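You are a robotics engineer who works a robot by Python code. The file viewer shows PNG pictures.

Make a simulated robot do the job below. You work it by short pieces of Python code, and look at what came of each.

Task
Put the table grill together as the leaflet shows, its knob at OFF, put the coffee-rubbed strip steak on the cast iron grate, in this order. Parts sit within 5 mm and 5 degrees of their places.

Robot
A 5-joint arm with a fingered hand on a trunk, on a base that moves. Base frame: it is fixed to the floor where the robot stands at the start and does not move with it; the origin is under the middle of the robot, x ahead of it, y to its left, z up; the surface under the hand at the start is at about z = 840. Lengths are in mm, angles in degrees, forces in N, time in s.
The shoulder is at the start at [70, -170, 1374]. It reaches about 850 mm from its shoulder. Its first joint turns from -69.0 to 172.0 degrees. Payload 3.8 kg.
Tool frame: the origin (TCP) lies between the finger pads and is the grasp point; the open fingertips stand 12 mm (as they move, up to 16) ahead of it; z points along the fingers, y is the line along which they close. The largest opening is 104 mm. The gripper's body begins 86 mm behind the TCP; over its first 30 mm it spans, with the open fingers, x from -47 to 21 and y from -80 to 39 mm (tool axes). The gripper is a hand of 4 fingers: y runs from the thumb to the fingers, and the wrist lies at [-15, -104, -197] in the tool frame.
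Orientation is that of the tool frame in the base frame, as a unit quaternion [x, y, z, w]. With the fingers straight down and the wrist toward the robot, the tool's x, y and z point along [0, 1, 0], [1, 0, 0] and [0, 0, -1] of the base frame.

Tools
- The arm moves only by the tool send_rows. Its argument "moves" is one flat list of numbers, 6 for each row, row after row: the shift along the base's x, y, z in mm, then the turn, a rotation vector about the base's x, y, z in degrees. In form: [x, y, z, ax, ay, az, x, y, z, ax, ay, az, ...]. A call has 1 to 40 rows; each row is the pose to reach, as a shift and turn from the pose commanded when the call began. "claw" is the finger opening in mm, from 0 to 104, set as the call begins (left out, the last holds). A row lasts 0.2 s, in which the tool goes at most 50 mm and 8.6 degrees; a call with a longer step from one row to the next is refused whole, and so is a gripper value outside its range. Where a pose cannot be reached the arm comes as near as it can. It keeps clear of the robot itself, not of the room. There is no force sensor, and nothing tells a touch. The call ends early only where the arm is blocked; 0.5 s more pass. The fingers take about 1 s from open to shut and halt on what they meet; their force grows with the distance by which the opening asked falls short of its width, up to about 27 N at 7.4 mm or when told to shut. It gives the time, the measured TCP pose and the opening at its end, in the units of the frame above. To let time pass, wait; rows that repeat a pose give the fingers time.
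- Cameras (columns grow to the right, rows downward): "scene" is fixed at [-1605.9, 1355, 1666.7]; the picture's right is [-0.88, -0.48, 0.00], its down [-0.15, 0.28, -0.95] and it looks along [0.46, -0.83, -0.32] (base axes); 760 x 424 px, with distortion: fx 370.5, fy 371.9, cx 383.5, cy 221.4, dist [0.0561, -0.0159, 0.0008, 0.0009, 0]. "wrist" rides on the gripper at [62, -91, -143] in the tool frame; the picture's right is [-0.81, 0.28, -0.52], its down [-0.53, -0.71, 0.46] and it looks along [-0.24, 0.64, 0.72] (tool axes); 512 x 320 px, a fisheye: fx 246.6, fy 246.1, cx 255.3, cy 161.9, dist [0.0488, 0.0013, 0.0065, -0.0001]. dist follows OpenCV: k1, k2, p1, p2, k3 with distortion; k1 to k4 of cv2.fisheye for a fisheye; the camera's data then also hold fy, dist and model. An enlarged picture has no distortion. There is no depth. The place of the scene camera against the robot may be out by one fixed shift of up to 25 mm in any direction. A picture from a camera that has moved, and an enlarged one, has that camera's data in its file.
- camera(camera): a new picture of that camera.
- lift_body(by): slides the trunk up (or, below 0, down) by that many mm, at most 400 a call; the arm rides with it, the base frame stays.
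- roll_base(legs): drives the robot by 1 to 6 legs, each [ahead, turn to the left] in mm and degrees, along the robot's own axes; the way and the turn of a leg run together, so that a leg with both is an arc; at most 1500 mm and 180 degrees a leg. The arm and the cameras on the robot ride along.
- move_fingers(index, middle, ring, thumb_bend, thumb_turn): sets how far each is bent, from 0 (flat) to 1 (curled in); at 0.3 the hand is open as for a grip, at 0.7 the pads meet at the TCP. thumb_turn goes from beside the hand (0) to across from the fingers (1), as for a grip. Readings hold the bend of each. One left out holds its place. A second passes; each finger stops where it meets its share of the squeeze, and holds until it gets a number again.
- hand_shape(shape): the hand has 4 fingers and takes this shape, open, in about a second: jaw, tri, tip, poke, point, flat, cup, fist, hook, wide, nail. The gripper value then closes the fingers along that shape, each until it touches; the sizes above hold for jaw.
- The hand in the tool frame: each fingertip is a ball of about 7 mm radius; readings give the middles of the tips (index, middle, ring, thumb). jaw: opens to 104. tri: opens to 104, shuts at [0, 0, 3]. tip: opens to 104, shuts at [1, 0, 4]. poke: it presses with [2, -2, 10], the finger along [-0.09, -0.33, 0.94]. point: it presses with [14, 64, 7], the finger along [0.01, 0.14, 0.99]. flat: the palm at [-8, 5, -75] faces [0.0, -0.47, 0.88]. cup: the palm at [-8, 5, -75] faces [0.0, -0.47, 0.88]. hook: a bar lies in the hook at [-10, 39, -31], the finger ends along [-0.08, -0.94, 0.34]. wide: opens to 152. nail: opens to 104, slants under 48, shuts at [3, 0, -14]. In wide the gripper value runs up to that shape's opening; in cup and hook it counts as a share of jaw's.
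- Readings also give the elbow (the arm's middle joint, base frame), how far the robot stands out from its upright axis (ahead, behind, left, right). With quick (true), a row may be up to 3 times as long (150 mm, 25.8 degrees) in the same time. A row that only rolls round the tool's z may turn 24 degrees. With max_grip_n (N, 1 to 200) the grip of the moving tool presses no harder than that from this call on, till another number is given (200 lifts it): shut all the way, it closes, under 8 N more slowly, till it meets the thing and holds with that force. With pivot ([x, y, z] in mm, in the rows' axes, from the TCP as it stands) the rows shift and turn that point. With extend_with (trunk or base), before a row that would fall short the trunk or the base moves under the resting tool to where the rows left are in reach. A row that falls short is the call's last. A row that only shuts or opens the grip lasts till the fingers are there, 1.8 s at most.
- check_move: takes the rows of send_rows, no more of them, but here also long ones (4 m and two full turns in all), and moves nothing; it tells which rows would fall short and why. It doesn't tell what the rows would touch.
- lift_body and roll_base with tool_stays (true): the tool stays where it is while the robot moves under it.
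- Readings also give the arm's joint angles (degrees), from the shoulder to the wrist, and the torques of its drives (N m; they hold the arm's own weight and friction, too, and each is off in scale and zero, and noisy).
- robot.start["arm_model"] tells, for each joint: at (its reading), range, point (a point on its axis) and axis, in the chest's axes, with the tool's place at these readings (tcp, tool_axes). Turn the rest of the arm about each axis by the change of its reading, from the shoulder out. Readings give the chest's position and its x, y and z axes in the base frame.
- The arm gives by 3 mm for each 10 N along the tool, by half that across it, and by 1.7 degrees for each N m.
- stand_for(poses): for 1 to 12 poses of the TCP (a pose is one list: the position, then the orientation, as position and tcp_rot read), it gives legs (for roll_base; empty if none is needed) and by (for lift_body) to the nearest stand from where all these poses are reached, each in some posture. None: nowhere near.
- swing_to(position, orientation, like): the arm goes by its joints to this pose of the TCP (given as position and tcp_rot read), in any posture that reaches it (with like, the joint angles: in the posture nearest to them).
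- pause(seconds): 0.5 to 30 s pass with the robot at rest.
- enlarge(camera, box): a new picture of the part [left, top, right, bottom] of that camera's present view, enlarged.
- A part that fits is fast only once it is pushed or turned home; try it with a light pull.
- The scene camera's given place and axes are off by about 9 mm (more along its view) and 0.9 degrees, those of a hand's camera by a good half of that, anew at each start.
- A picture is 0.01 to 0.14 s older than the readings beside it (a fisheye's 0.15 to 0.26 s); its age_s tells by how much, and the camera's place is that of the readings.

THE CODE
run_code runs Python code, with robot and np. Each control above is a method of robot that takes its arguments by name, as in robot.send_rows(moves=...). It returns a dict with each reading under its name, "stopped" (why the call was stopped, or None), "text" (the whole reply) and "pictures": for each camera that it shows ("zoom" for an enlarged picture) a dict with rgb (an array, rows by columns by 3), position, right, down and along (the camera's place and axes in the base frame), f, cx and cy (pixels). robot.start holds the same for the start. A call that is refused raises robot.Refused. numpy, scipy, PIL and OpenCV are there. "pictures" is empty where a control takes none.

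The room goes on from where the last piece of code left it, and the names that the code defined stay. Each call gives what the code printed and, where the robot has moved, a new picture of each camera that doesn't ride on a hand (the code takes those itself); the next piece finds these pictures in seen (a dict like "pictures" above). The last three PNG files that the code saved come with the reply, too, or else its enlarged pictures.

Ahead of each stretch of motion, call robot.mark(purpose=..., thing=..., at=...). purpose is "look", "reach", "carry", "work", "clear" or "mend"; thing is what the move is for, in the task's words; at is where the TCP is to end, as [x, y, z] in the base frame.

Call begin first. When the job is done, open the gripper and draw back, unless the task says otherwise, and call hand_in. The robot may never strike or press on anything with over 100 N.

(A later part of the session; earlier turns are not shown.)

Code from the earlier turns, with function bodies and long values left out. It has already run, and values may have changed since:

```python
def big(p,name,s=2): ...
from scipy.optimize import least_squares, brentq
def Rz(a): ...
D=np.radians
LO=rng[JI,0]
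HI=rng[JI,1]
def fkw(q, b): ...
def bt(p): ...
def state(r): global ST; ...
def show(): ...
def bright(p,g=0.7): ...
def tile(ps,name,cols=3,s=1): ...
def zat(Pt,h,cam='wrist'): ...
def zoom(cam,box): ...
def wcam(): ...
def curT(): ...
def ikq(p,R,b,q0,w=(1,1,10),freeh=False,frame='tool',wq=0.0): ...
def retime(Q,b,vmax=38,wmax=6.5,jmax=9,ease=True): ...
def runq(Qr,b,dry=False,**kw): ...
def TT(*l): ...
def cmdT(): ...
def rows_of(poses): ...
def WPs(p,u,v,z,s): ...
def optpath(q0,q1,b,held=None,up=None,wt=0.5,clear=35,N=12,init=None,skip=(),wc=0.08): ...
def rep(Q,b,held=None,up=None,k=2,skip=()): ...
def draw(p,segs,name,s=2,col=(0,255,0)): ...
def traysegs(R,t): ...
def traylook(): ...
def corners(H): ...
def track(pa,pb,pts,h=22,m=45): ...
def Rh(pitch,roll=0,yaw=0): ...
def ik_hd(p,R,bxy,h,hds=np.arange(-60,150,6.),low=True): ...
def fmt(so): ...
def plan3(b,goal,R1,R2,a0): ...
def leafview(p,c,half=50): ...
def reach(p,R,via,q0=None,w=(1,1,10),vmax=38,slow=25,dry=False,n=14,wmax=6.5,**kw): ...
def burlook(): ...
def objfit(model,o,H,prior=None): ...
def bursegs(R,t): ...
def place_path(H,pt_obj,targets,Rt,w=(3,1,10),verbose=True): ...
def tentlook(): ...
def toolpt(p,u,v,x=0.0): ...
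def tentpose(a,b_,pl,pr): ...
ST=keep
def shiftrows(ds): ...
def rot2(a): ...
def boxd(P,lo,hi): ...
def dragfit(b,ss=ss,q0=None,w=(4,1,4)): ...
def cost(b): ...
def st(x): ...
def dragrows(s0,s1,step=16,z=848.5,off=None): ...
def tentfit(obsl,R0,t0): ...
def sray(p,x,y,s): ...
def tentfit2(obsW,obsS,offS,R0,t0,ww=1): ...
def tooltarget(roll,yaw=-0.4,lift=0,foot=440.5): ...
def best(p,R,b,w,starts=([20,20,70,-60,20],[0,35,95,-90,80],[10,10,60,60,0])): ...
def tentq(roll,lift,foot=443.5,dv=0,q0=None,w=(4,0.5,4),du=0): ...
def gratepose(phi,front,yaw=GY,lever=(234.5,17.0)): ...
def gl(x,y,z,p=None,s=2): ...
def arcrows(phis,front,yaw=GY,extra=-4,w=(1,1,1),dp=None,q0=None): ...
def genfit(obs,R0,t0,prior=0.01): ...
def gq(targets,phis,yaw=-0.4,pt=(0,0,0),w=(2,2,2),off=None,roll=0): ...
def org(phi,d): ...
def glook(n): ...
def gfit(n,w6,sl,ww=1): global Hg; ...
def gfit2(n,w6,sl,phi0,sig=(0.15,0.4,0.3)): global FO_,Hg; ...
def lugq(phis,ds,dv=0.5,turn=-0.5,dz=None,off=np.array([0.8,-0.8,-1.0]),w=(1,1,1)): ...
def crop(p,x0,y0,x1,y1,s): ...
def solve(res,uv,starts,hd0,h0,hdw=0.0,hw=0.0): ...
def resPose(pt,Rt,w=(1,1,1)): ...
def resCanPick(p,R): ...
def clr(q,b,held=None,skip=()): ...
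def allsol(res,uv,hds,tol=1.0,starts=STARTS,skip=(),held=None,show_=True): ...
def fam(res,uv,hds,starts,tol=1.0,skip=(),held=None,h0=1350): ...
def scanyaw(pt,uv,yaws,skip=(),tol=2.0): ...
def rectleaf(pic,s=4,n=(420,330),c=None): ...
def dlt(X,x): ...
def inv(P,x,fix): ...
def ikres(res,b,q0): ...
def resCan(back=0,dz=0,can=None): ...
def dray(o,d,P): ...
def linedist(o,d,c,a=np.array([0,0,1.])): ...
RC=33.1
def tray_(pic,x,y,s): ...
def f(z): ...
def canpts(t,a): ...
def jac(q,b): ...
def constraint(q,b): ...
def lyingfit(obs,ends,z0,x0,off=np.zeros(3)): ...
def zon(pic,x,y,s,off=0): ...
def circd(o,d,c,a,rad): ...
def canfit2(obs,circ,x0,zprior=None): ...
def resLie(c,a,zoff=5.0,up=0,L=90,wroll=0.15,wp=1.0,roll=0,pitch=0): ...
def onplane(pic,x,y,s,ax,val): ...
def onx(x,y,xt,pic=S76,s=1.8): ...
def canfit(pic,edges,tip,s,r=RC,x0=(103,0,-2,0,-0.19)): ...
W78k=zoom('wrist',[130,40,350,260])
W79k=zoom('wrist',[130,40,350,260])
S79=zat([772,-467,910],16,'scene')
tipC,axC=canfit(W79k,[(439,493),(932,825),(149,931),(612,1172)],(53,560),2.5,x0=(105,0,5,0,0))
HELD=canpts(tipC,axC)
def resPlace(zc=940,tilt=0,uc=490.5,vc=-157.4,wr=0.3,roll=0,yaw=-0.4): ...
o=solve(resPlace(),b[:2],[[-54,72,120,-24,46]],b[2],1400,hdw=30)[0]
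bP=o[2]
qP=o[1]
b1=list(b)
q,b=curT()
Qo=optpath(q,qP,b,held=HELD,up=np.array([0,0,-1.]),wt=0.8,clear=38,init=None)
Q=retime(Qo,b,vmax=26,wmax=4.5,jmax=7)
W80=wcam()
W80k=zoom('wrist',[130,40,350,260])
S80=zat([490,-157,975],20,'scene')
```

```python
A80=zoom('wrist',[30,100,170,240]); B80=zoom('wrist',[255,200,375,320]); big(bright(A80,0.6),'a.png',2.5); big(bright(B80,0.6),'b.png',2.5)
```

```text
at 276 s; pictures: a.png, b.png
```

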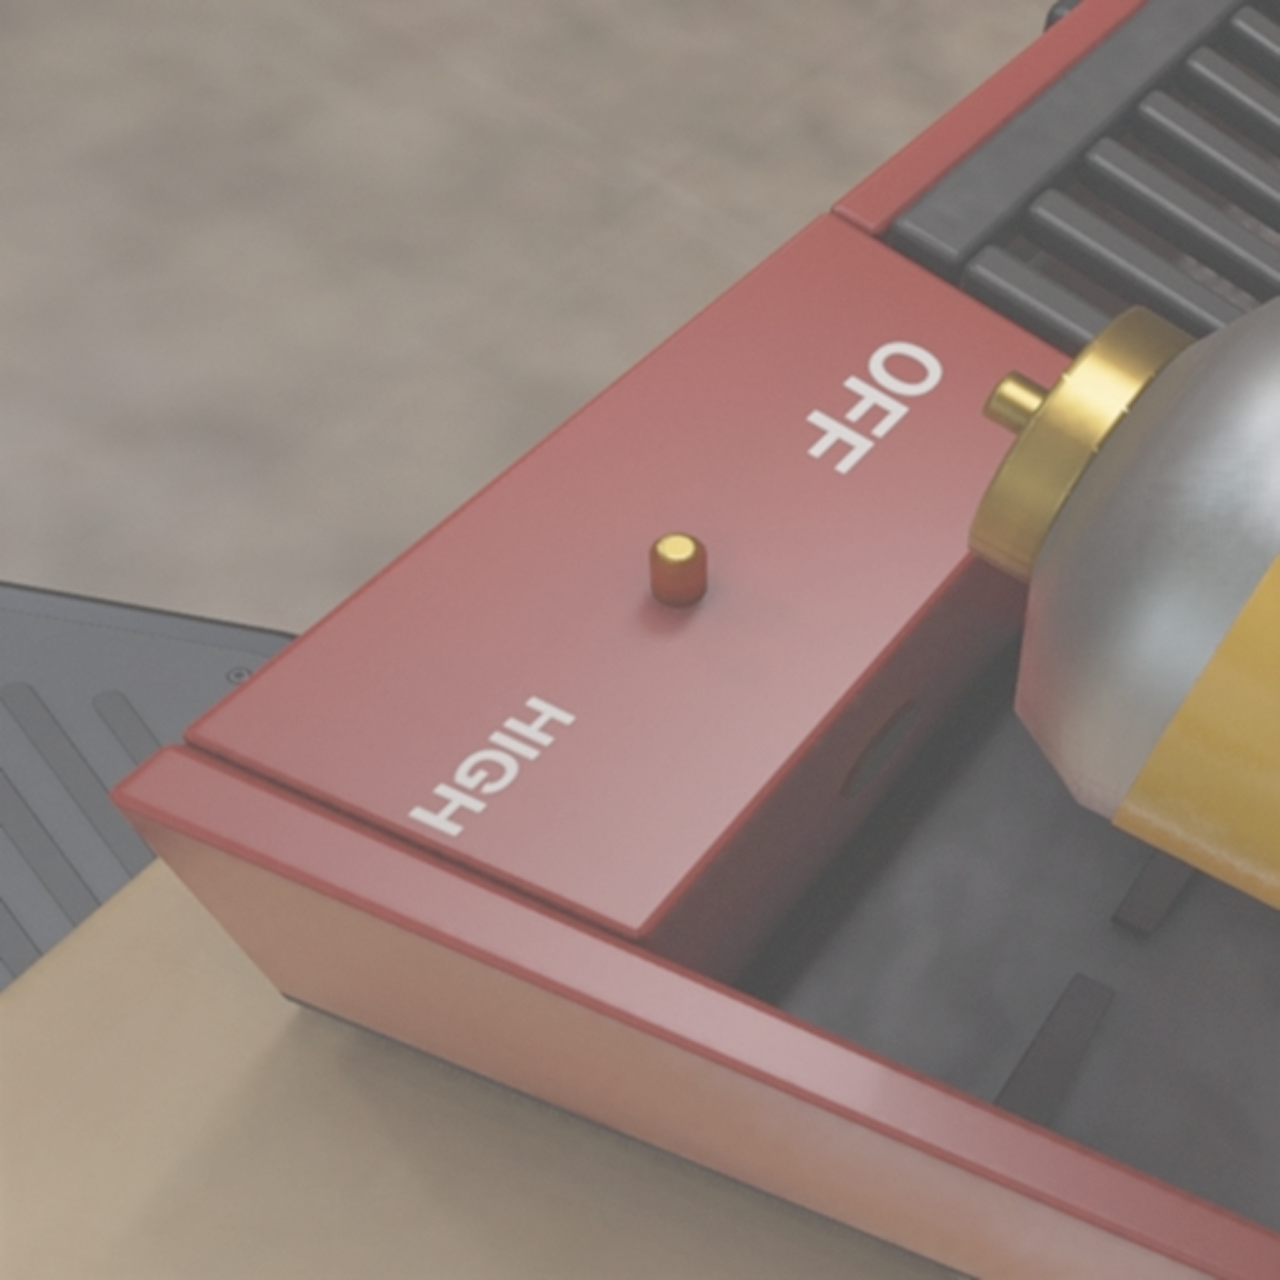

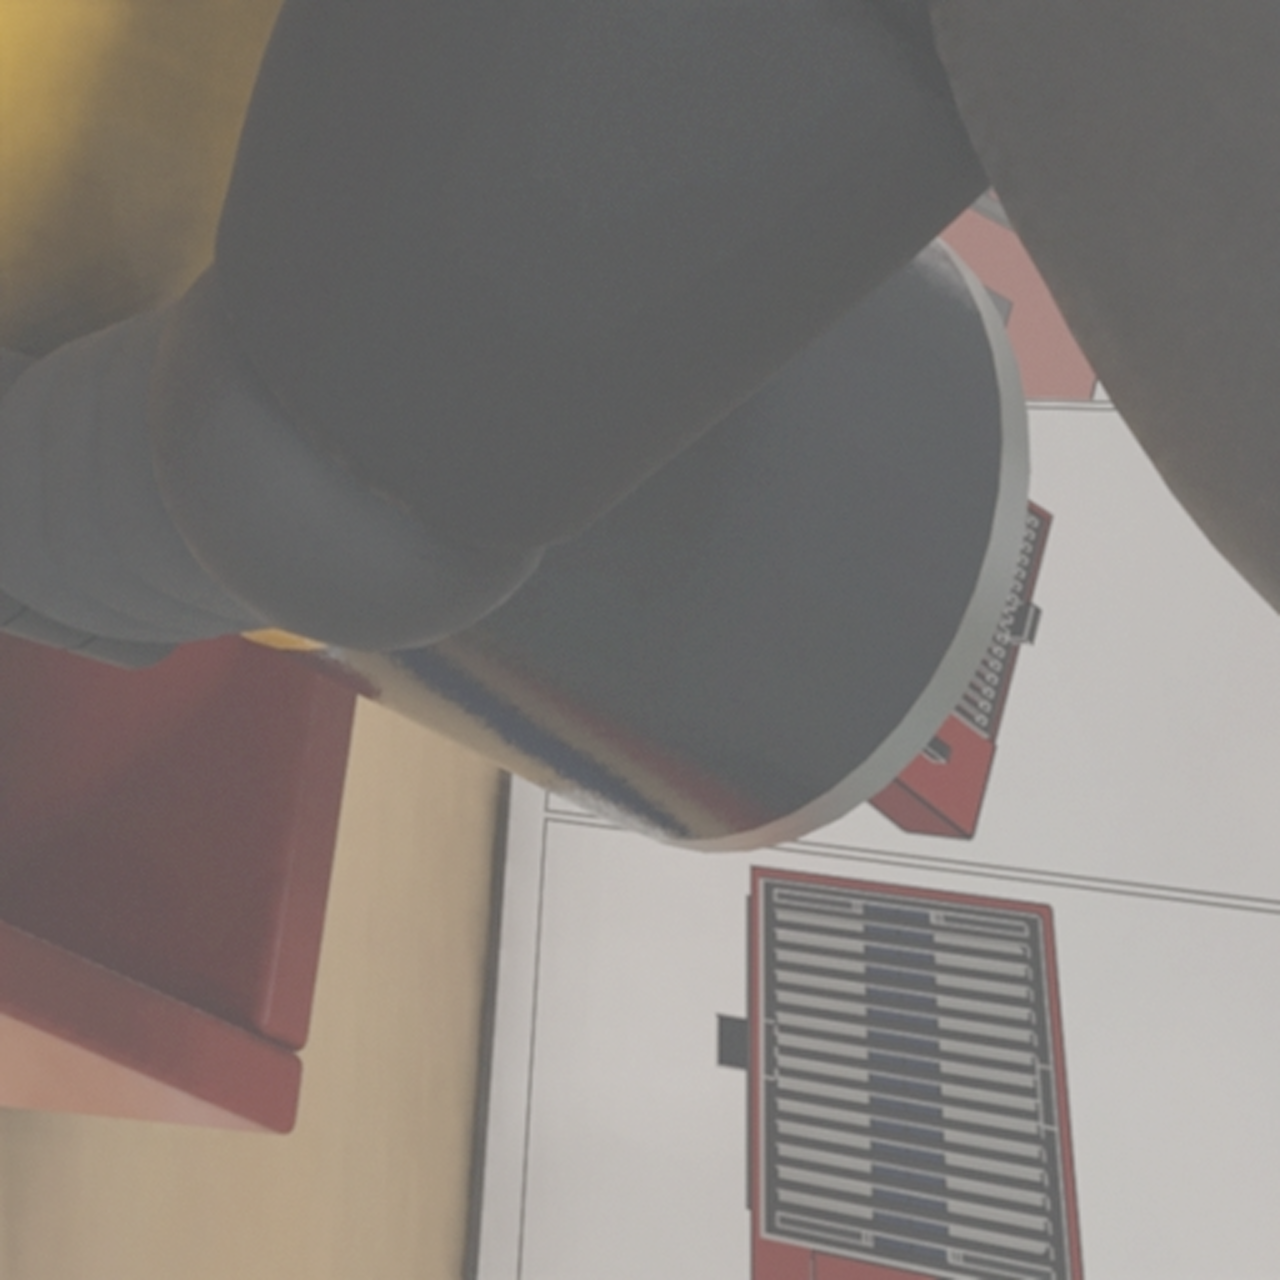

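```python
def rimfit(pts,name=''):
    "pts: (pic,x,y,s,u or None,v or None) in body coordinates -> shift du,dv,yaw, rim height"
    def f(z):
        r=[]
        for pic,x,y,s,u,v in pts:
            P=WPs(pic,x,y,z[3],s)[:2]-[490+z[0],-157+z[1]]; P=Rz(D(-z[2]))[:2,:2]@P+[490,-157]
            if u is not None: r.append(P[0]-u)
            if v is not None: r.append(P[1]-v)
        return np.r_[r,(z[3]-940.4)*0.3]
    S=least_squares(f,[0,0,0,940.4]); print(name,'du,dv,yaw,z',np.round(S.x,2).tolist(),'res',np.round(S.fun,1)); return S.x
for n,pic,x,y in [('FR in',A80,646,936),('front in',A80,972,552),('FR out',A80,110,795),('right in',A80,1280,1238),('front out',A80,830,210),('spindle',A80,678,583),('BR in',B80,258,1033),('BR out',B80,294,1134),('back in',B80,312,690),('back out',B80,356,695)]: print(n,WPs(pic,x,y,940.4,2.5))
for n,x,y in [('BR in',621,464),('FL in',946,618),('FR in',1172,524),('BL in',392,554),('spindle',1155,567)]: print('scene',n,WPs(S80,x,y,940.4,2))
def mk(z): a=np.array([-1,z[3],z[4]]); return z[:3],a/np.linalg.norm(a)
def f(z):
    t,a=mk(z); L=z[5]
    r=[linedist(*sray(pic,x,y,2.5),t,a)-RC for pic,x,y in [(W80k,440,496),(W80k,938,826),(W80k,150,933),(W80k,618,1174),(B80,243,633),(B80,660,838)]]
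    r+=list(dray(*sray(A80,998,395,2.5),t))
    r+=[circd(*sray(B80,x,y,2.5),t-a*L,a,33.6) for x,y in [(975,278),(1029,460),(985,660),(870,798),(760,848)]]
    so=z[6:9]
    for x,y in [(650,184),(920,213),(560,396),(880,437)]: o,d=sray(S80,x,y,2); r.append((linedist(o+so,d,t,a)-RC)*0.7)
    o,d=sray(S80,1013,338,2); r+=list(dray(o+so,d,t)*0.7)
    for x,y in [(376,275),(400,205),(405,352)]: o,d=sray(S80,x,y,2); r.append(circd(o+so,d,t-a*L,a,33.6)*0.7)
    for x,y,P in [(1155,567,WPs(A80,678,583,940.4,2.5)),(1172,524,WPs(A80,646,936,940.4,2.5)),(621,464,WPs(B80,258,1033,940.4,2.5))]: o,d=sray(S80,x,y,2); r+=list(dray(o+so,d,P)*0.6)
    return np.r_[r,so*0.05]
S=least_squares(f,[393,-157,1012,0,0,195,0,0,0],diff_step=None); t,a=mk(S.x); print('tip',t,'bottom',t-a*S.x[5],'L',S.x[5],'so',S.x[6:],'res',np.round(S.fun,1))
```

```text
FR in [ 388.1 -202.5  940.4]
front in [ 387.5 -138.8  940.4]
FR out [ 339.  -210.8  940.4]
right in [ 473.  -204.8  940.4]
front out [339.6 -99.9 940.4]
spindle [ 362.7 -163.   940.4]
BR in [ 590.  -204.6  940.4]
BR out [ 597.  -212.2  940.4]
back in [ 590.1 -167.6  940.4]
back out [ 596.9 -165.7  940.4]
scene BR in [ 588.8 -203.7  940.4]
scene FL in [ 389.3 -108.4  940.4]
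scene FR in [ 390.2 -202.3  940.4]
scene BL in [ 584.4 -110.8  940.4]
scene spindle [ 366.1 -165.9  940.4]
tip [ 392.2 -156.  1009.5] bottom [ 583.9 -157.1 1012.3] L 191.72395859941724 so [-4.9  3.8  0.9] res [-0.  -0.4 -0.2 -0.   0.  -0.6  0.3  0.2  0.1  0.5  0.2  0.4  0.1  0.3 -0.4 -0.1 -0.5 -0.1 -0.4 -0.3 -0.2  0.5  0.2  0.8  0.2  0.3 -0.2 -0.3 -0.3  0.3  0.6  0.3  0.6 -0.2  0.2
  0. ]
at 276 s; pictures: none, as the robot has not moved
```

```python
r=state(robot.lift_body(by=-63)); r=state(robot.pause(seconds=0.5)); show(); print(cmdT(),ST['fingertips'],ST['joint torques'])
W81=zoom('wrist',[90,60,390,320]); big(bright(W81,0.6),'a.png',2.5)
S81=zat([490,-157,950],16,'scene'); big(bright(S81,0.6),'s.png',2)
```

```text
t 277.9 stopped None | tcp(table) [ 499.9 -157.3  953.6] w 52.7 | base(table) [  45.7 -266.7 1418.8] hd 64.04 | q [-56.8  82.4 115.3 -12.   61.5] | model err [0.  0.5 0.2] [-0.  0. -0.]
[ 498.  -157.1  953.3] [[8.9, 37.3, 4.2], [-8.0, 37.8, 4.1], [-25.8, -3.7, -65.9], [0.3, -37.0, 3.5]] [4.27, 6.41, -0.97, 2.72, 0.03, 0.68, 0.08]
at 278 s; pictures: scene, a.png, s.png
```

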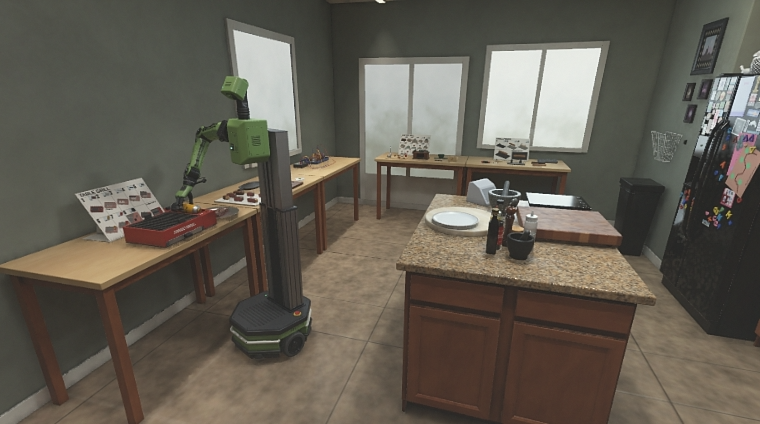

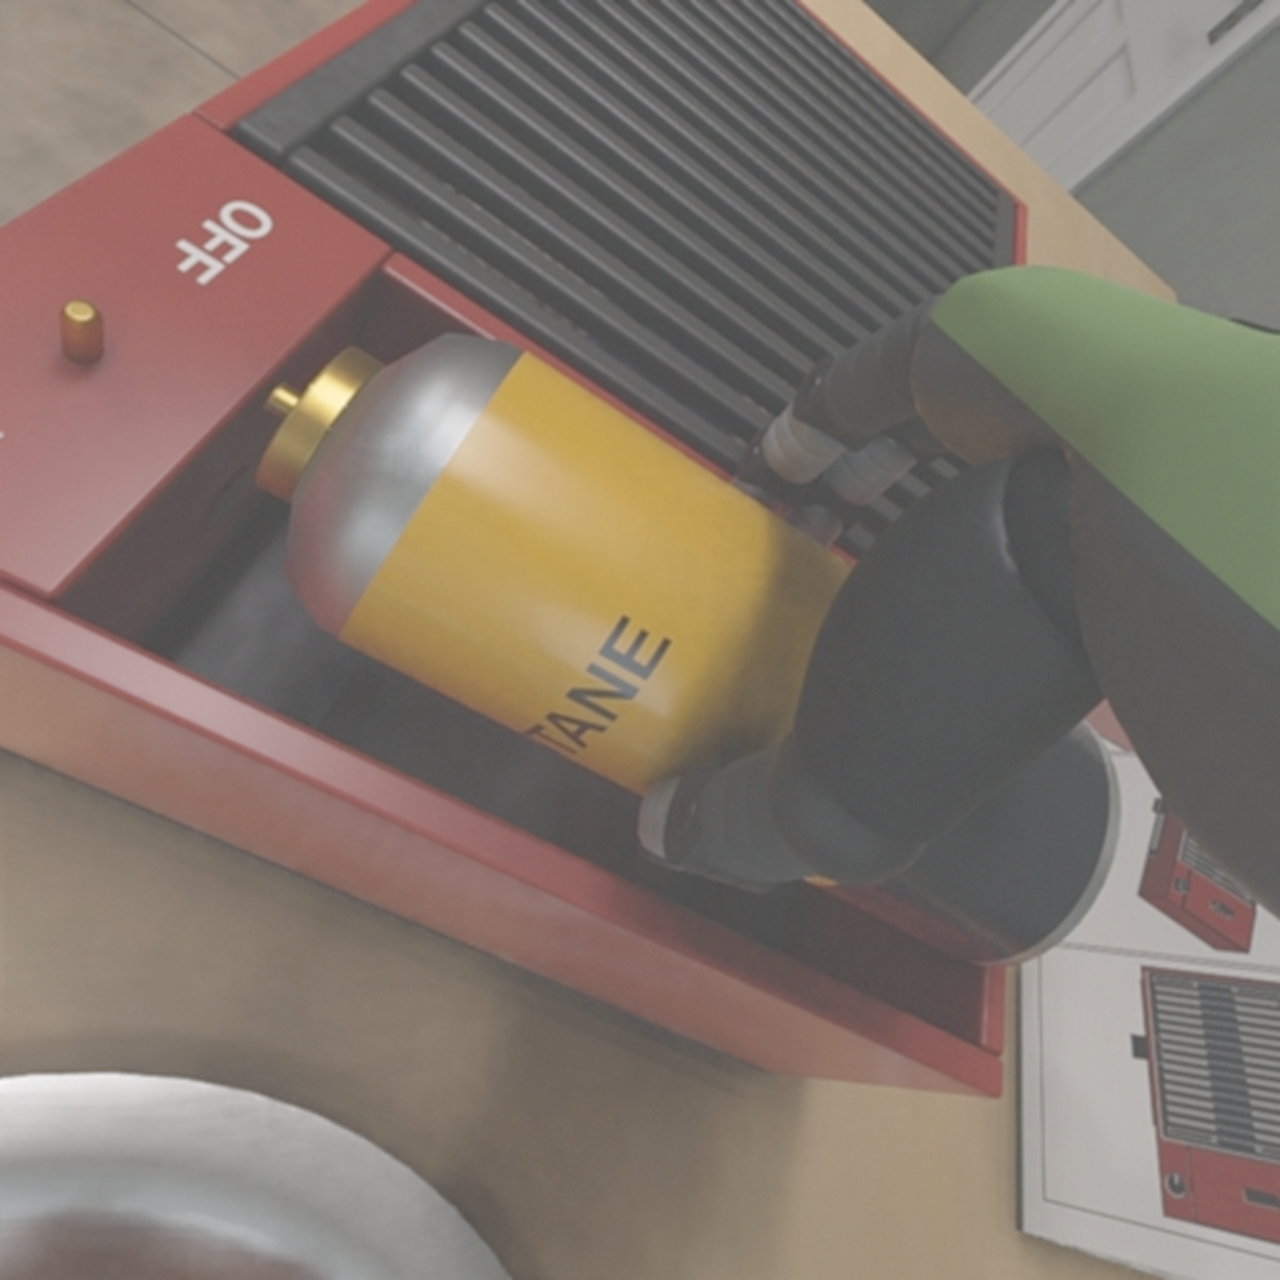

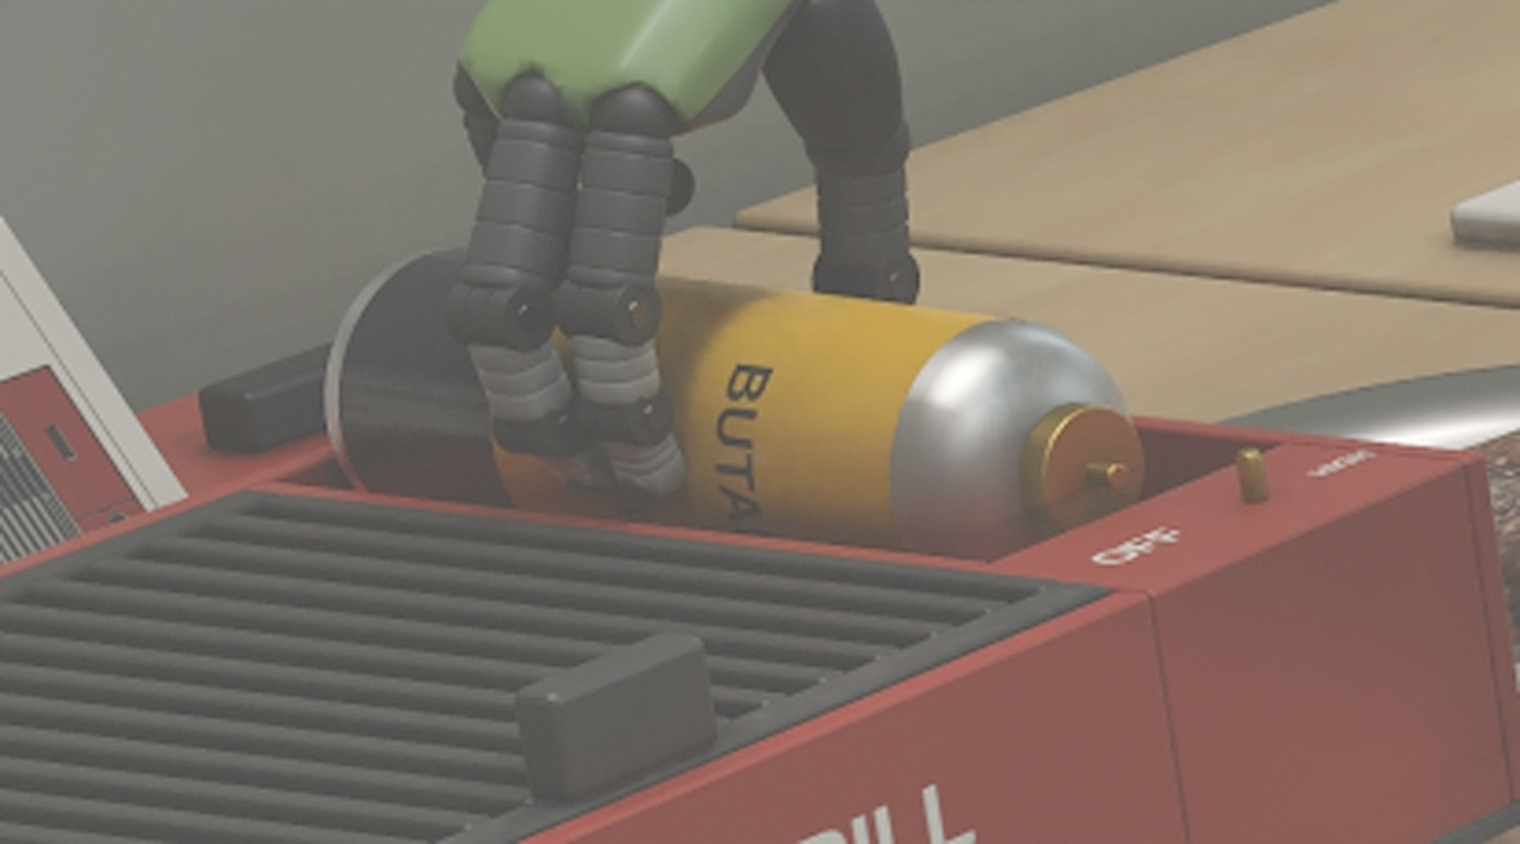

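```python
r=state(robot.lift_body(by=-12)); r=state(robot.pause(seconds=0.5)); show(); print(cmdT(),ST['fingertips'],ST['joint torques'])
W82=zoom('wrist',[90,60,390,320]); a=zoom('wrist',[210,215,280,285]); b_=zoom('wrist',[105,110,165,170]); tile([bright(a,0.55),bright(b_,0.6)],'a.png',2,1.5)
S82=zat([490,-157,950],16,'scene'); big(bright(S82,0.6),'s.png',2)
```

```text
t 279.2 stopped None | tcp(table) [ 499.5 -157.3  942.2] w 52.7 | base(table) [  45.1 -266.3 1408.1] hd 64.04 | q [-56.8  82.  115.2 -11.9  61.1] | model err [-0.3 -0.2 -0.1] [-0. -0. -0.]
[ 498.  -157.   941.2] [[8.2, 36.8, 4.0], [-8.0, 37.8, 4.1], [-25.8, -3.7, -65.9], [0.3, -37.0, 3.5]] [3.69, 6.15, -1.07, 2.97, 0.06, 0.74, 0.15]
at 279 s; pictures: scene, a.png, s.png
```

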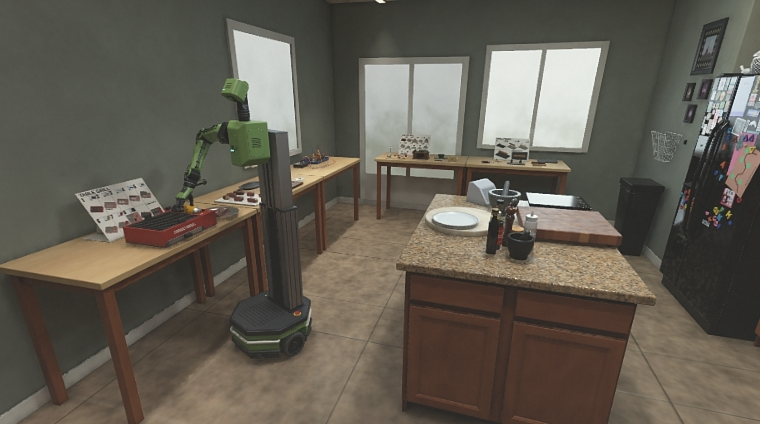

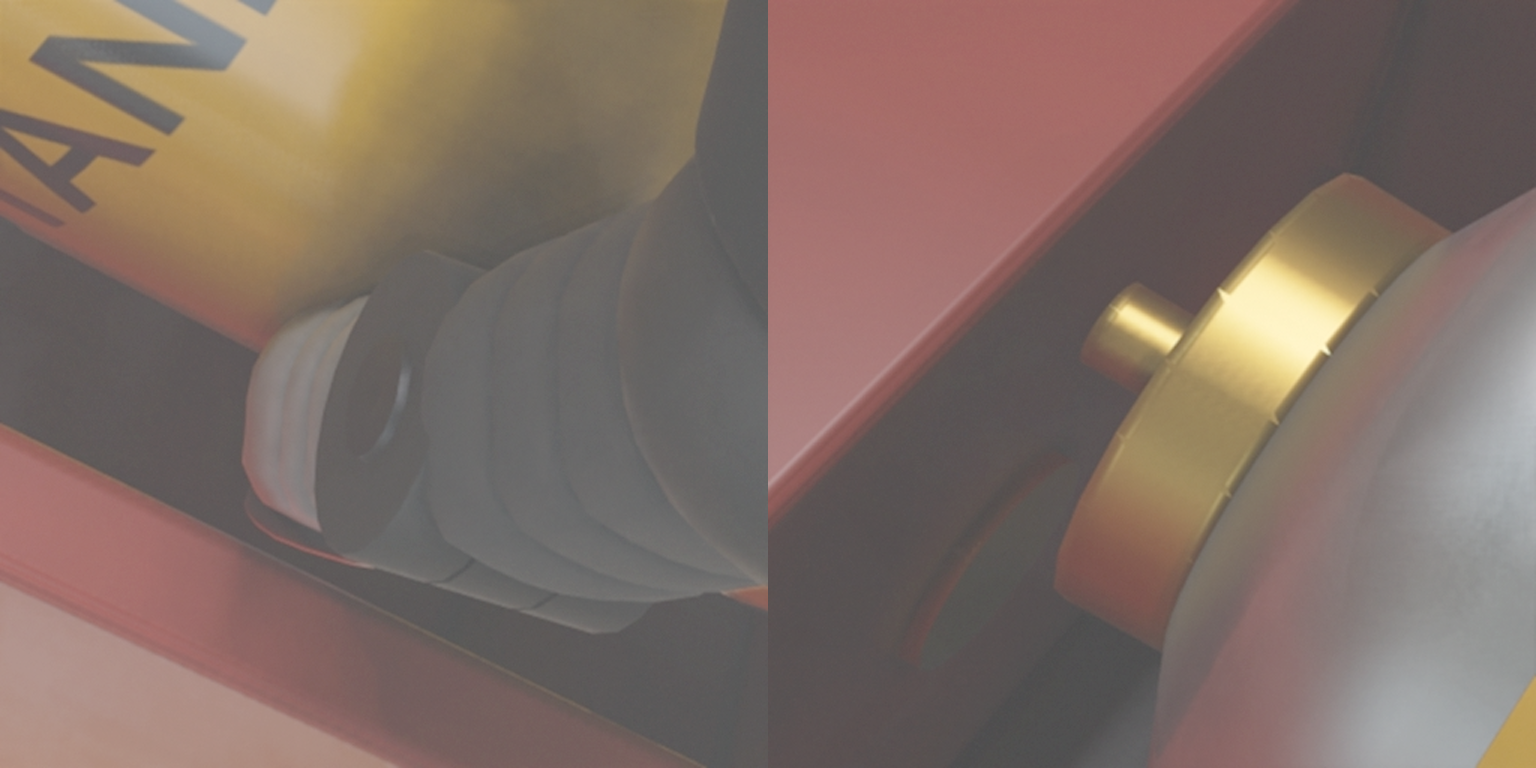

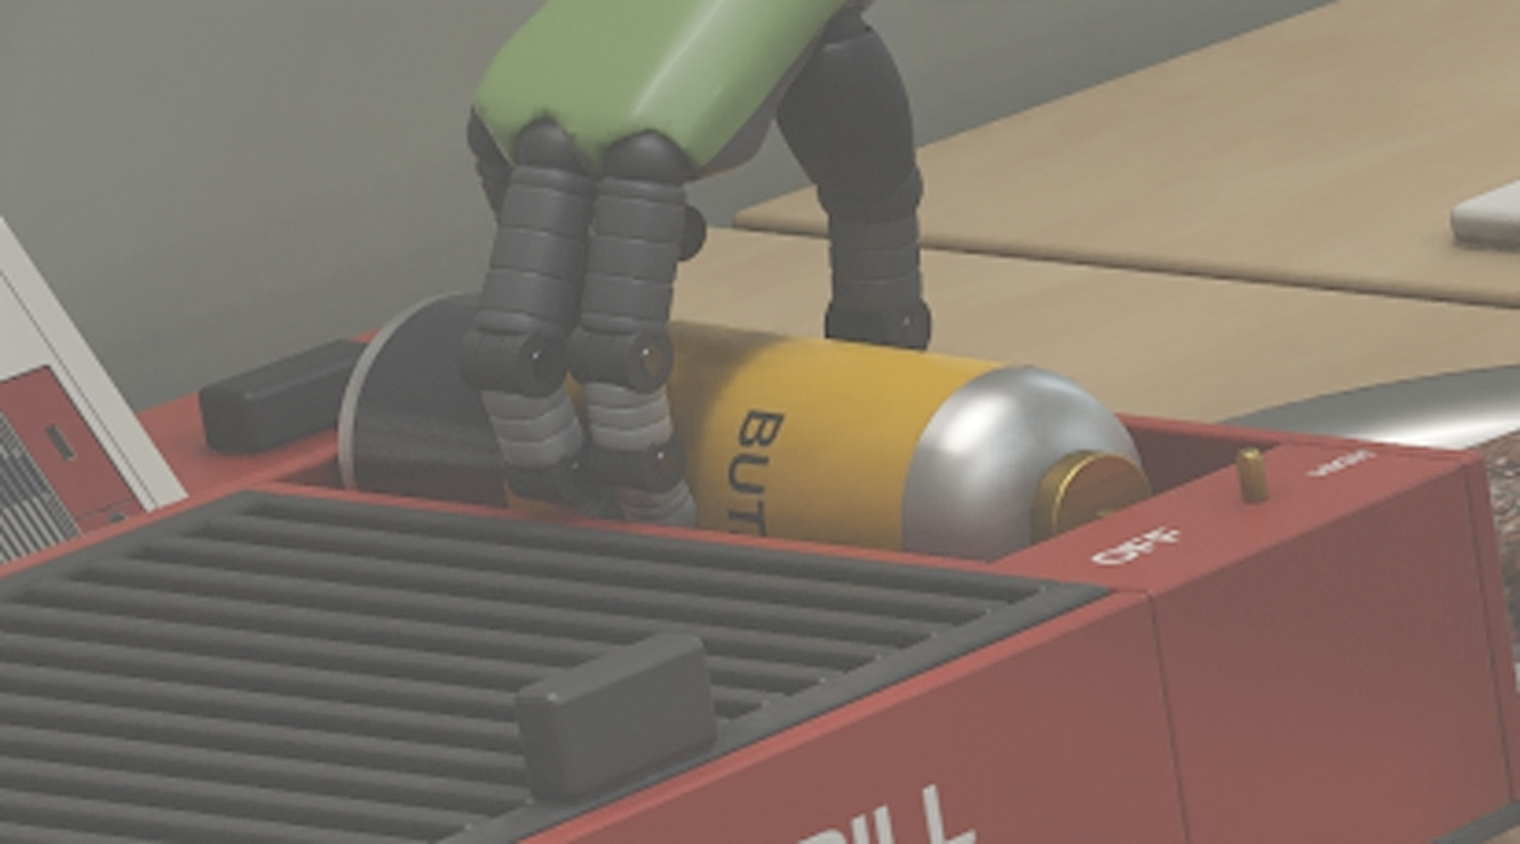

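```python
r=state(robot.send_rows(moves=[0]*6*6,claw=68,max_grip_n=8)); show(); print(ST['fingertips'],ST['joint torques'])
W83=zoom('wrist',[90,60,390,320]); big(bright(W83,0.6),'a.png',2.5)
S83=zat([490,-157,950],16,'scene'); big(bright(S83,0.6),'s.png',2)
```

```text
t 281.5 stopped None | tcp(table) [ 498.3 -157.6  942.4] w 70.2 | base(table) [  43.4 -268.4 1404.6] hd 64.03 | q [-56.6  82.  115.6 -12.6  61.4] | model err [-0.8 -0.5 -2.5] [-0.1 -0.   0.1]
[[9.3, 41.9, 4.5], [-9.1, 39.6, 3.8], [-24.4, -7.3, -55.9], [0.1, -37.3, 2.1]] [4.82, 5.7, -1.14, 3.27, 0.06, 1.04, 0.12]
at 282 s; pictures: scene, a.png, s.png
```

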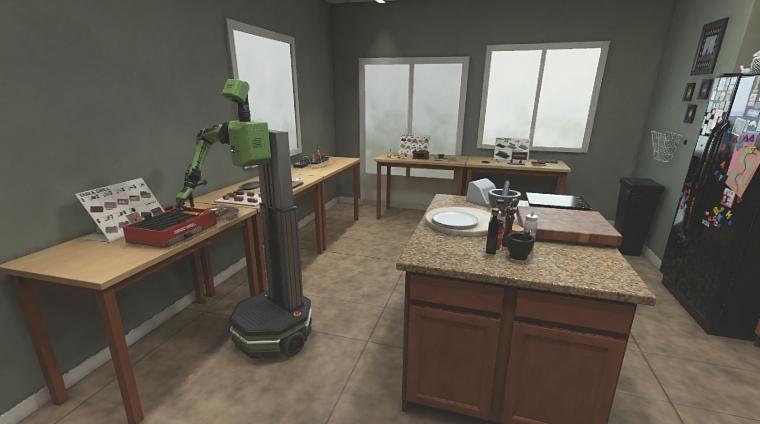

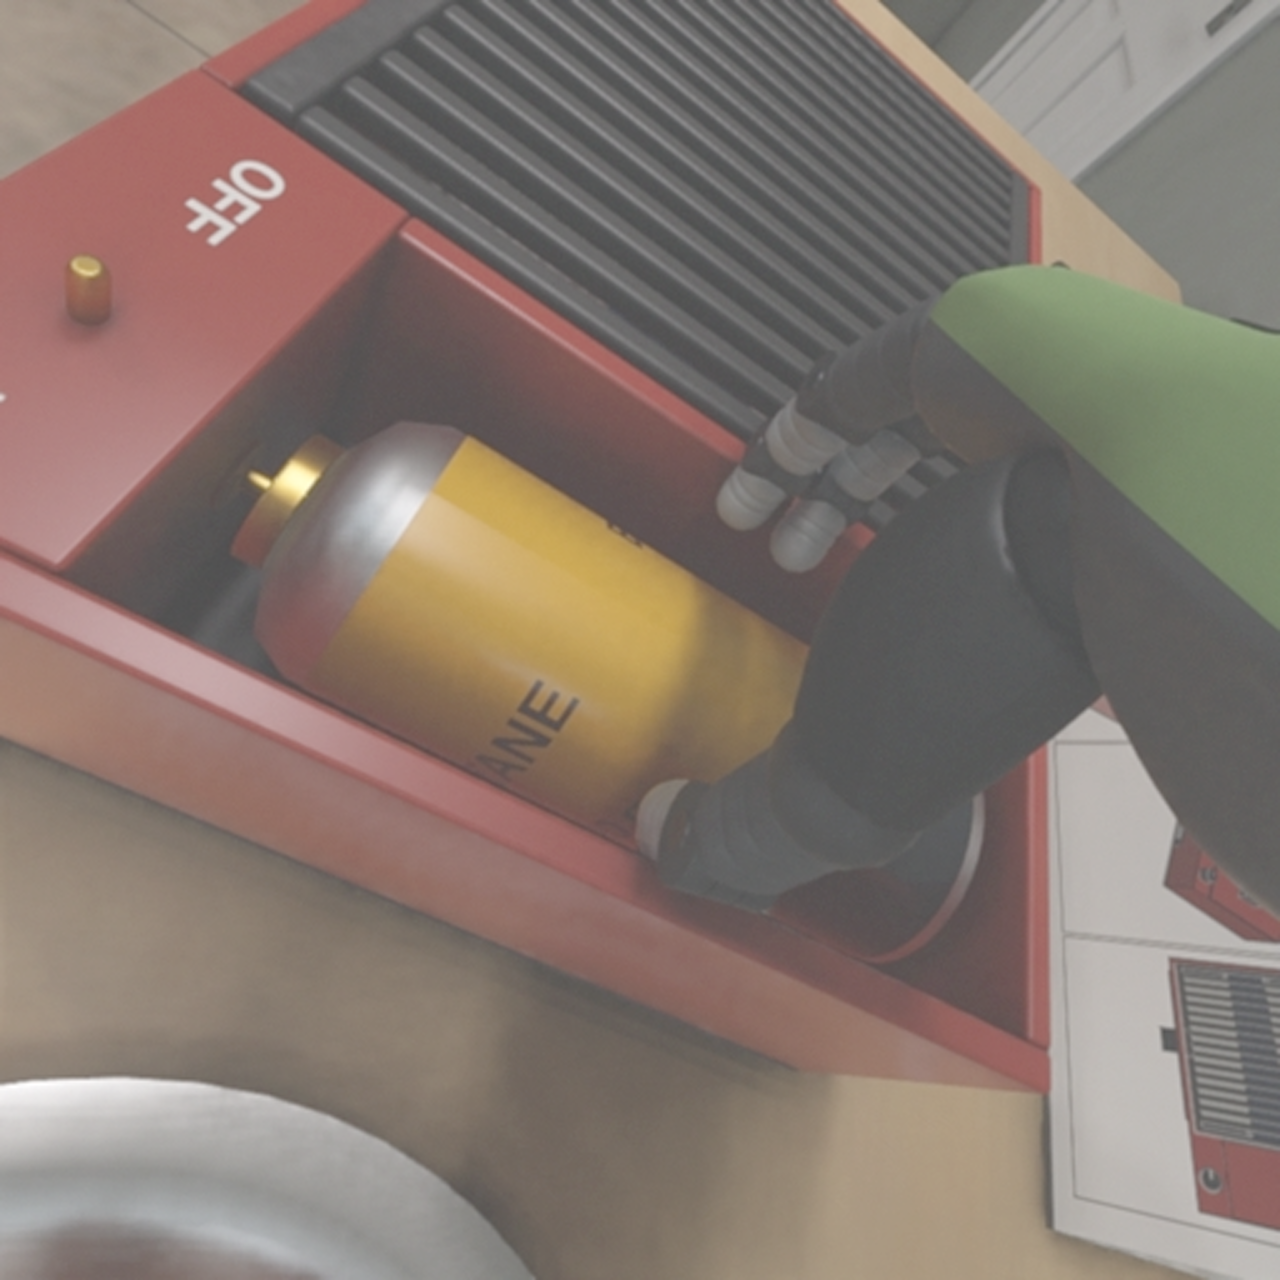

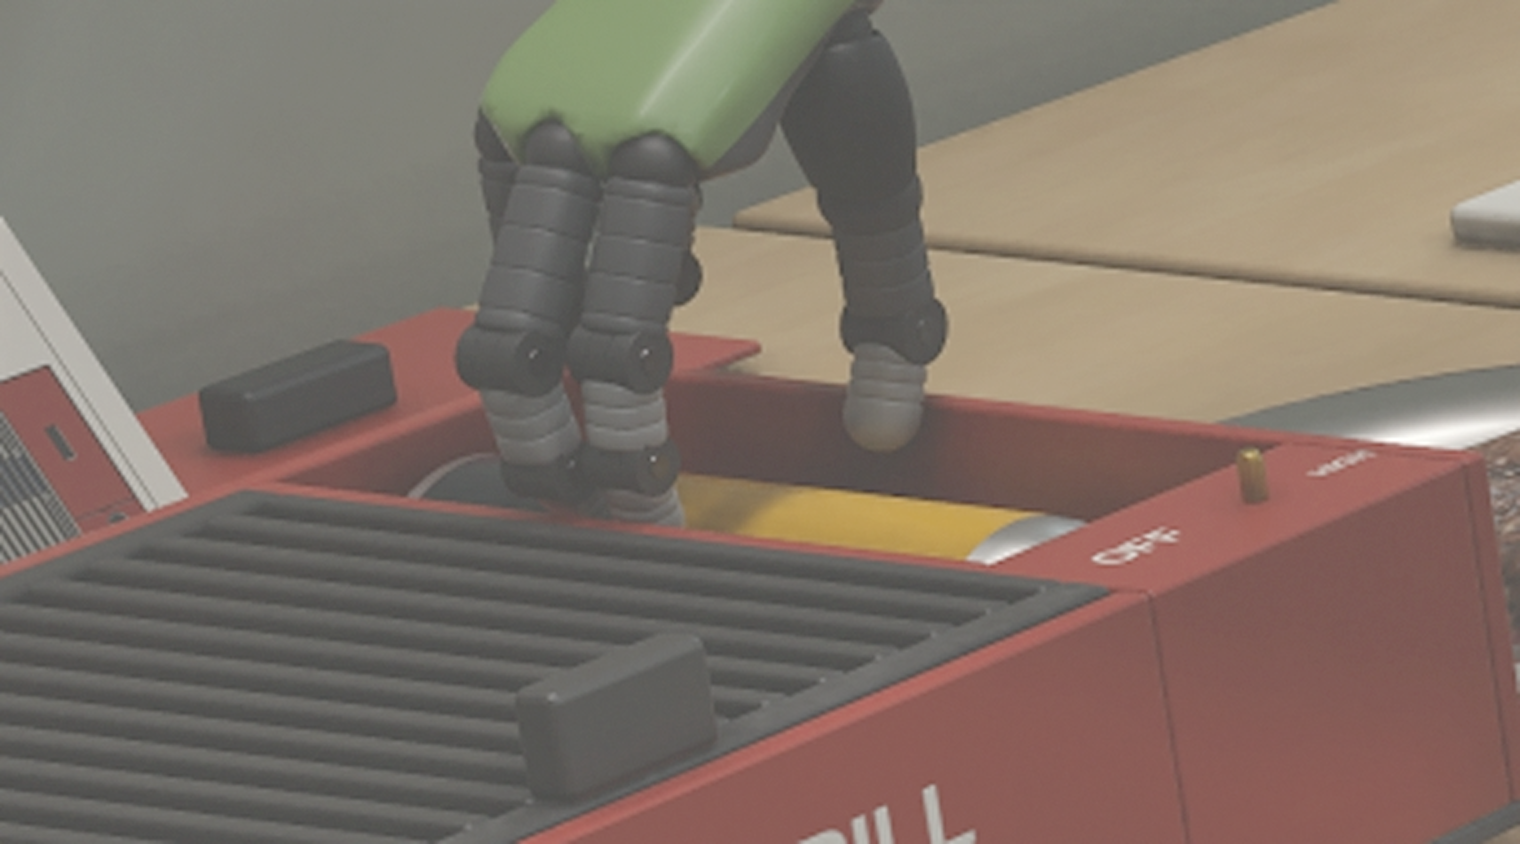

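```python
def f(z):
    t,a=mk(z)
    r=[linedist(*sray(W83,x,y,2.5),t,a)-RC for x,y in [(470,436),(808,647),(303,681),(860,957)]]
    r+=list(dray(*sray(W83,252,476,2.5),t))
    r+=[circd(*sray(W83,x,y,2.5),t-a*192,a,33.6) for x,y in [(983,820),(960,900),(900,958)]]
    return np.array(r)
S=least_squares(f,[393,-157,893,0,0]); t,a=mk(S.x); print('tip',t,'bottom',t-a*192,'res',np.round(S.fun,1))
for n,x,y in [('FR in',66,570),('FL in',402,235),('BR in',1027,1038)]: print(n,WPs(W83,x,y,940.4,2.5))
q,b=curT()
COV=np.array([855.0,-377.5,857.0]); 
def resGrip(pt,yaw,zoff=0,wroll=0.15,wp=0.5,roll=0,pitch=0):
    a=np.array([-np.sin(D(yaw)),np.cos(D(yaw)),0])
    return lambda p,R: np.r_[p+R@np.array([0,0,zoff])-pt,(R[:,1]@a)*57.3*2,(np.degrees(np.arcsin(R[2,0]))-pitch)*wp,(np.degrees(np.arcsin(R[2,1]))-roll)*wroll,(R[2,2]>0)*100,(R[:,0]@a<0)*100]
for hd in (45,50,55,60,64,68):
    o=solve(resGrip(COV,-0.5,3.8,wroll=0.5),b[:2],[[-55,70,53,5,116],[-63,90,57,-3,139]],hd,1350,hdw=30)[0]; R_=o[4]
    print(hd,'e %.1f'%o[0],np.round(o[1]),'h %.0f'%o[2][3],'roll %.0f pitch %.0f'%(np.degrees(np.arcsin(R_[2,1])),np.degrees(np.arcsin(R_[2,0]))),'clr',np.round(clr(o[1],o[2],skip=('cover','table'))),'E',np.round(fkw(o[1],o[2])[2]))
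```

```text
tip [ 390.5 -153.2  896.8] bottom [ 582.5 -156.5  898.8] res [-0.1 -0.3 -0.2 -0.3  0.1  0.  -0.   0.2  0.3  0.2]
FR in [ 387.9 -202.5  940.4]
FL in [ 389.5 -107.5  940.4]
BR in [ 589.  -204.   940.4]
45 e 5.6 [-63. 115.  69.  -4. 157.] h 1203 roll 6 pitch 9 clr [ 17. 324.] E [ 530. -457. 1241.]
50 e 5.2 [-63. 107.  67.  -5. 153.] h 1226 roll 6 pitch 8 clr [ 17. 336.] E [ 533. -452. 1245.]
55 e 4.7 [-63. 100.  65.  -5. 150.] h 1247 roll 6 pitch 7 clr [ 17. 345.] E [ 535. -444. 1248.]
60 e 4.2 [-63.  94.  62.  -5. 147.] h 1266 roll 6 pitch 6 clr [ 17. 350.] E [ 535. -434. 1249.]
64 e 3.8 [-63.  89.  58.  -3. 146.] h 1279 roll 5 pitch 5 clr [ 17. 345.] E [ 534. -424. 1249.]
68 e 3.3 [-63.  84.  55.  -1. 144.] h 1291 roll 5 pitch 5 clr [ 16. 335.] E [ 532. -412. 1248.]
at 282 s; pictures: none, as the robot has not moved
```

```python
def solveh(res,b,q0,h0,m=1.5,hmax=1484):
    s=least_squares(lambda x:res(*fkw(x[:5],[b[0],b[1],b[2],x[5]])[:2]),np.r_[np.clip(q0,LO+m+.1,HI-m-.1),min(h0,hmax-1)],bounds=(np.r_[LO+m,1000],np.r_[HI-m,hmax]))
    return s.x[:5],[b[0],b[1],b[2],s.x[5]],np.linalg.norm(s.fun)
def tl(R_): return 'roll %.1f pitch %.1f'%(np.degrees(np.arcsin(R_[2,1])),np.degrees(np.arcsin(R_[2,0])))
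for hd in (64.03,68,72,76,80):
    bb=[44.8,-266.5,hd]
    q1,b1,e1=solveh(resGrip(COV,-0.5,3.8,wroll=0.5),bb,[-60,85,55,-1,144],1300); R1=fkw(q1,b1)[1]
    Rrel=Rz(D(90.1))@R1
    q2,b2,e2=solveh(resPose([494.5,-158,957],Rrel),bb,[-57,82,115,-12,61],1420)
    print(hd,'pick',np.round(q1),'h %.0f e %.1f'%(b1[3],e1),tl(R1),'| place',np.round(q2),'h %.0f e %.1f'%(b2[3],e2))
```

```text
64.03 pick [-64.  89.  58.  -3. 147.] h 1280 e 3.3 roll 4.4 pitch 4.9 | place [-57.  80. 110.   1.  62.] h 1424 e 0.0
68 pick [-64.  84.  55.  -1. 146.] h 1291 e 2.9 roll 3.9 pitch 4.2 | place [-57.  74. 106.   2.  59.] h 1449 e 0.0
72 pick [-64.  80.  51.   1. 145.] h 1299 e 2.5 roll 3.4 pitch 3.5 | place [-57.  68. 102.   3.  55.] h 1473 e 0.0
76 pick [-64.  76.  46.   4. 144.] h 1305 e 2.0 roll 2.9 pitch 2.9 | place [-60.  67.  99.   5.  57.] h 1484 e 3.8
80 pick [-64.  71.  42.   7. 144.] h 1309 e 1.6 roll 2.3 pitch 2.3 | place [-64.  70.  95.  11.  63.] h 1484 e 10.6
at 282 s; pictures: none, as the robot has not moved
```

```python
q,b=curT()
qC,bC,e=solveh(resGrip(COV,-0.5,3.8,wroll=0.5),b,[-60,85,55,-1,144],1300,m=2.5); print(qC,bC,e,tl(fkw(qC,bC)[1]))
p0,R0=fkw(q,b)[:2]
qU,_,ep,er=ikq(p0+[6,0,30],R0,b,q,w=(0.3,0.3,0.3)); print(qU,ep,er)
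Qo=optpath(qU,qC,b,clear=40); Qall=np.vstack([q,Qo]); Q=retime(Qall,b,vmax=40,wmax=7.5,jmax=12); Q=np.vstack([q,Q,Q[-1]]); rep(Q,b,k=1); runq(Q,b,dry=True)
```

```text
[-63.5  88.8  58.3  -3.  146.3] [np.float64(43.42513016965845), np.float64(-268.4488555940372), np.float64(64.02685516762136), np.float64(1279.230047665517)] 3.641236560404281 roll 4.9 pitch 5.3
[-58.   91.1 128.2 -40.3  67.7] [-0.  0. -0.] [  8.5 -11.7   5.6]
[-57, 82, 116, -13, 61] [497, -158, 940] clr -10(1) self 210 tilt 2
[-57, 84, 118, -18, 63] [499, -157, 944] clr -6(0) self 201 tilt 4
[-57, 88, 124, -30, 65] [502, -157, 956] clr 3(0) self 185 tilt 11
[-58, 91, 128, -41, 68] [508, -157, 971] clr 16(0) self 173 tilt 16
[-56, 93, 125, -43, 71] [546, -148, 978] clr 24(0) self 196 tilt 19
[-55, 94, 122, -45, 75] [584, -146, 985] clr 32(0) self 222 tilt 22
[-54, 95, 117, -46, 79] [622, -154, 987] clr 38(1) self 250 tilt 25
[-55, 94, 113, -46, 84] [651, -175, 980] clr 39(1) self 276 tilt 25
[-57, 93, 109, -46, 90] [666, -204, 965] clr 39(1) self 294 tilt 24
[-60, 91, 105, -43, 95] [670, -236, 946] clr 39(2) self 308 tilt 21
[-62, 89, 102, -40, 101] [673, -267, 929] clr 39(0) self 323 tilt 18
[-63, 87, 97, -36, 108] [687, -296, 919] clr 36(3) self 341 tilt 16
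[-64, 86, 90, -31, 115] [712, -318, 916] clr 53(3) self 340 tilt 12
[-64, 86, 83, -25, 122] [743, -335, 922] clr 48(0) self 340 tilt 9
[-64, 87, 76, -19, 129] [778, -349, 934] clr 57(0) self 341 tilt 5
[-64, 88, 69, -12, 136] [810, -361, 952] clr 58(4) self 343 tilt 4
[-64, 88, 62, -6, 143] [840, -372, 974] clr 29(3) self 344 tilt 6
[-63, 89, 58, -3, 146] [855, -378, 986] clr 16(3) self 345 tilt 7
[-63, 89, 58, -3, 146] [855, -378, 986] clr 16(3) self 345 tilt 7
19 rows: would fall short: row 17 (row 17: the arm can't take that pose from this posture; short by 38.0 mm and 6.0 degrees; another posture of the arm reaches the last pose; with extend_with the robot looks for a place from which the rows are in reach)
at 282 s; pictures: scene
```

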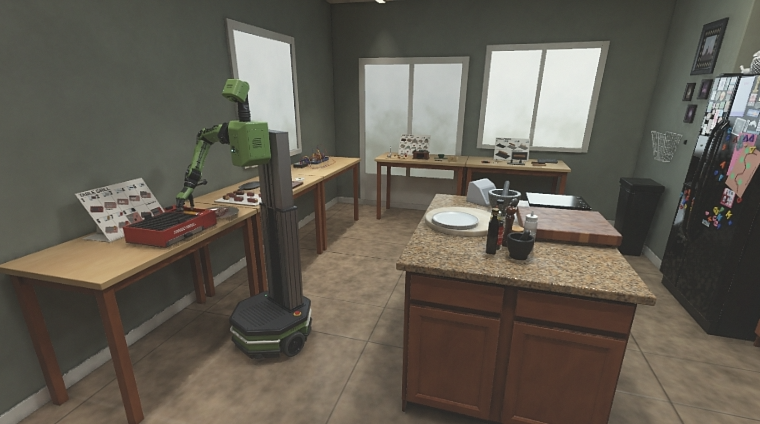

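```python
print(robot.start['arm_model'] if len(str(robot.start['arm_model']))<1500 else str(robot.start['arm_model'])[:1500])
def chk(Qr,b):
    mv=rows_of([fkw(q_,b)[:2] for q_ in Qr]); return robot.check_move(moves=mv)['text'].split('\n')[0][:150]
for qq in ([-63.5,88.8,58.3,-3,146.3],[-60,88.8,58.3,-3,146.3],[-63.5,88.8,58.3,-3,135],[-63.5,80,58.3,-3,146.3],[-56,85,58,-3,146],[-56,85,58,-3,160],[-63.5,88.8,68,-3,146.3]):
    Qt=np.linspace(q,qq,16)[1:]; print(qq,chk(Qt,b))
```

```text
{'at': [-53.0, 126.64, 0.0, 111.56, 0.0, -21.56, 126.64], 'range': [[-66.0, 170.0], [-23.0, 147.0], [0.0, 0.0], [2.0, 144.0], [0.0, 0.0], [-115.0, 115.0], [-172.0, 172.0]], 'point': [[69.9, -100.1, 0.1], [69.9, -169.2, 0.1], [118.5, -251.0, 36.7], [249.6, -441.7, 98.5], [304.2, -437.0, 20.3], [378.3, -380.2, -148.3], [411.4, -380.3, -192.2]], 'axis': [[0.0, -1.0, 0.0003], [-0.6019, 0.0002, 0.7986], [0.0, 0.0, 0.0], [0.6408, 0.5969, 0.4828], [0.0, 0.0, 0.0], [0.6408, 0.5969, 0.4828], [0.6019, -0.0002, -0.7986]], 'slides': [False, False, False, False, False, False, False], 'tcp': [482.8, -365.3, -345.5], 'tool_axes': [[0.0, 1.0, -0.0002], [1.0, 0.0, 0.0001], [0.0001, -0.0002, -1.0]]}
[-63.5, 88.8, 58.3, -3, 146.3] every row is in reach
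[-60, 88.8, 58.3, -3, 146.3] every row is in reach
[-63.5, 88.8, 58.3, -3, 135] every row is in reach
[-63.5, 80, 58.3, -3, 146.3] every row is in reach
[-56, 85, 58, -3, 146] every row is in reach
[-56, 85, 58, -3, 160] every row is in reach
[-63.5, 88.8, 68, -3, 146.3] every row is in reach
at 282 s; pictures: scene
```

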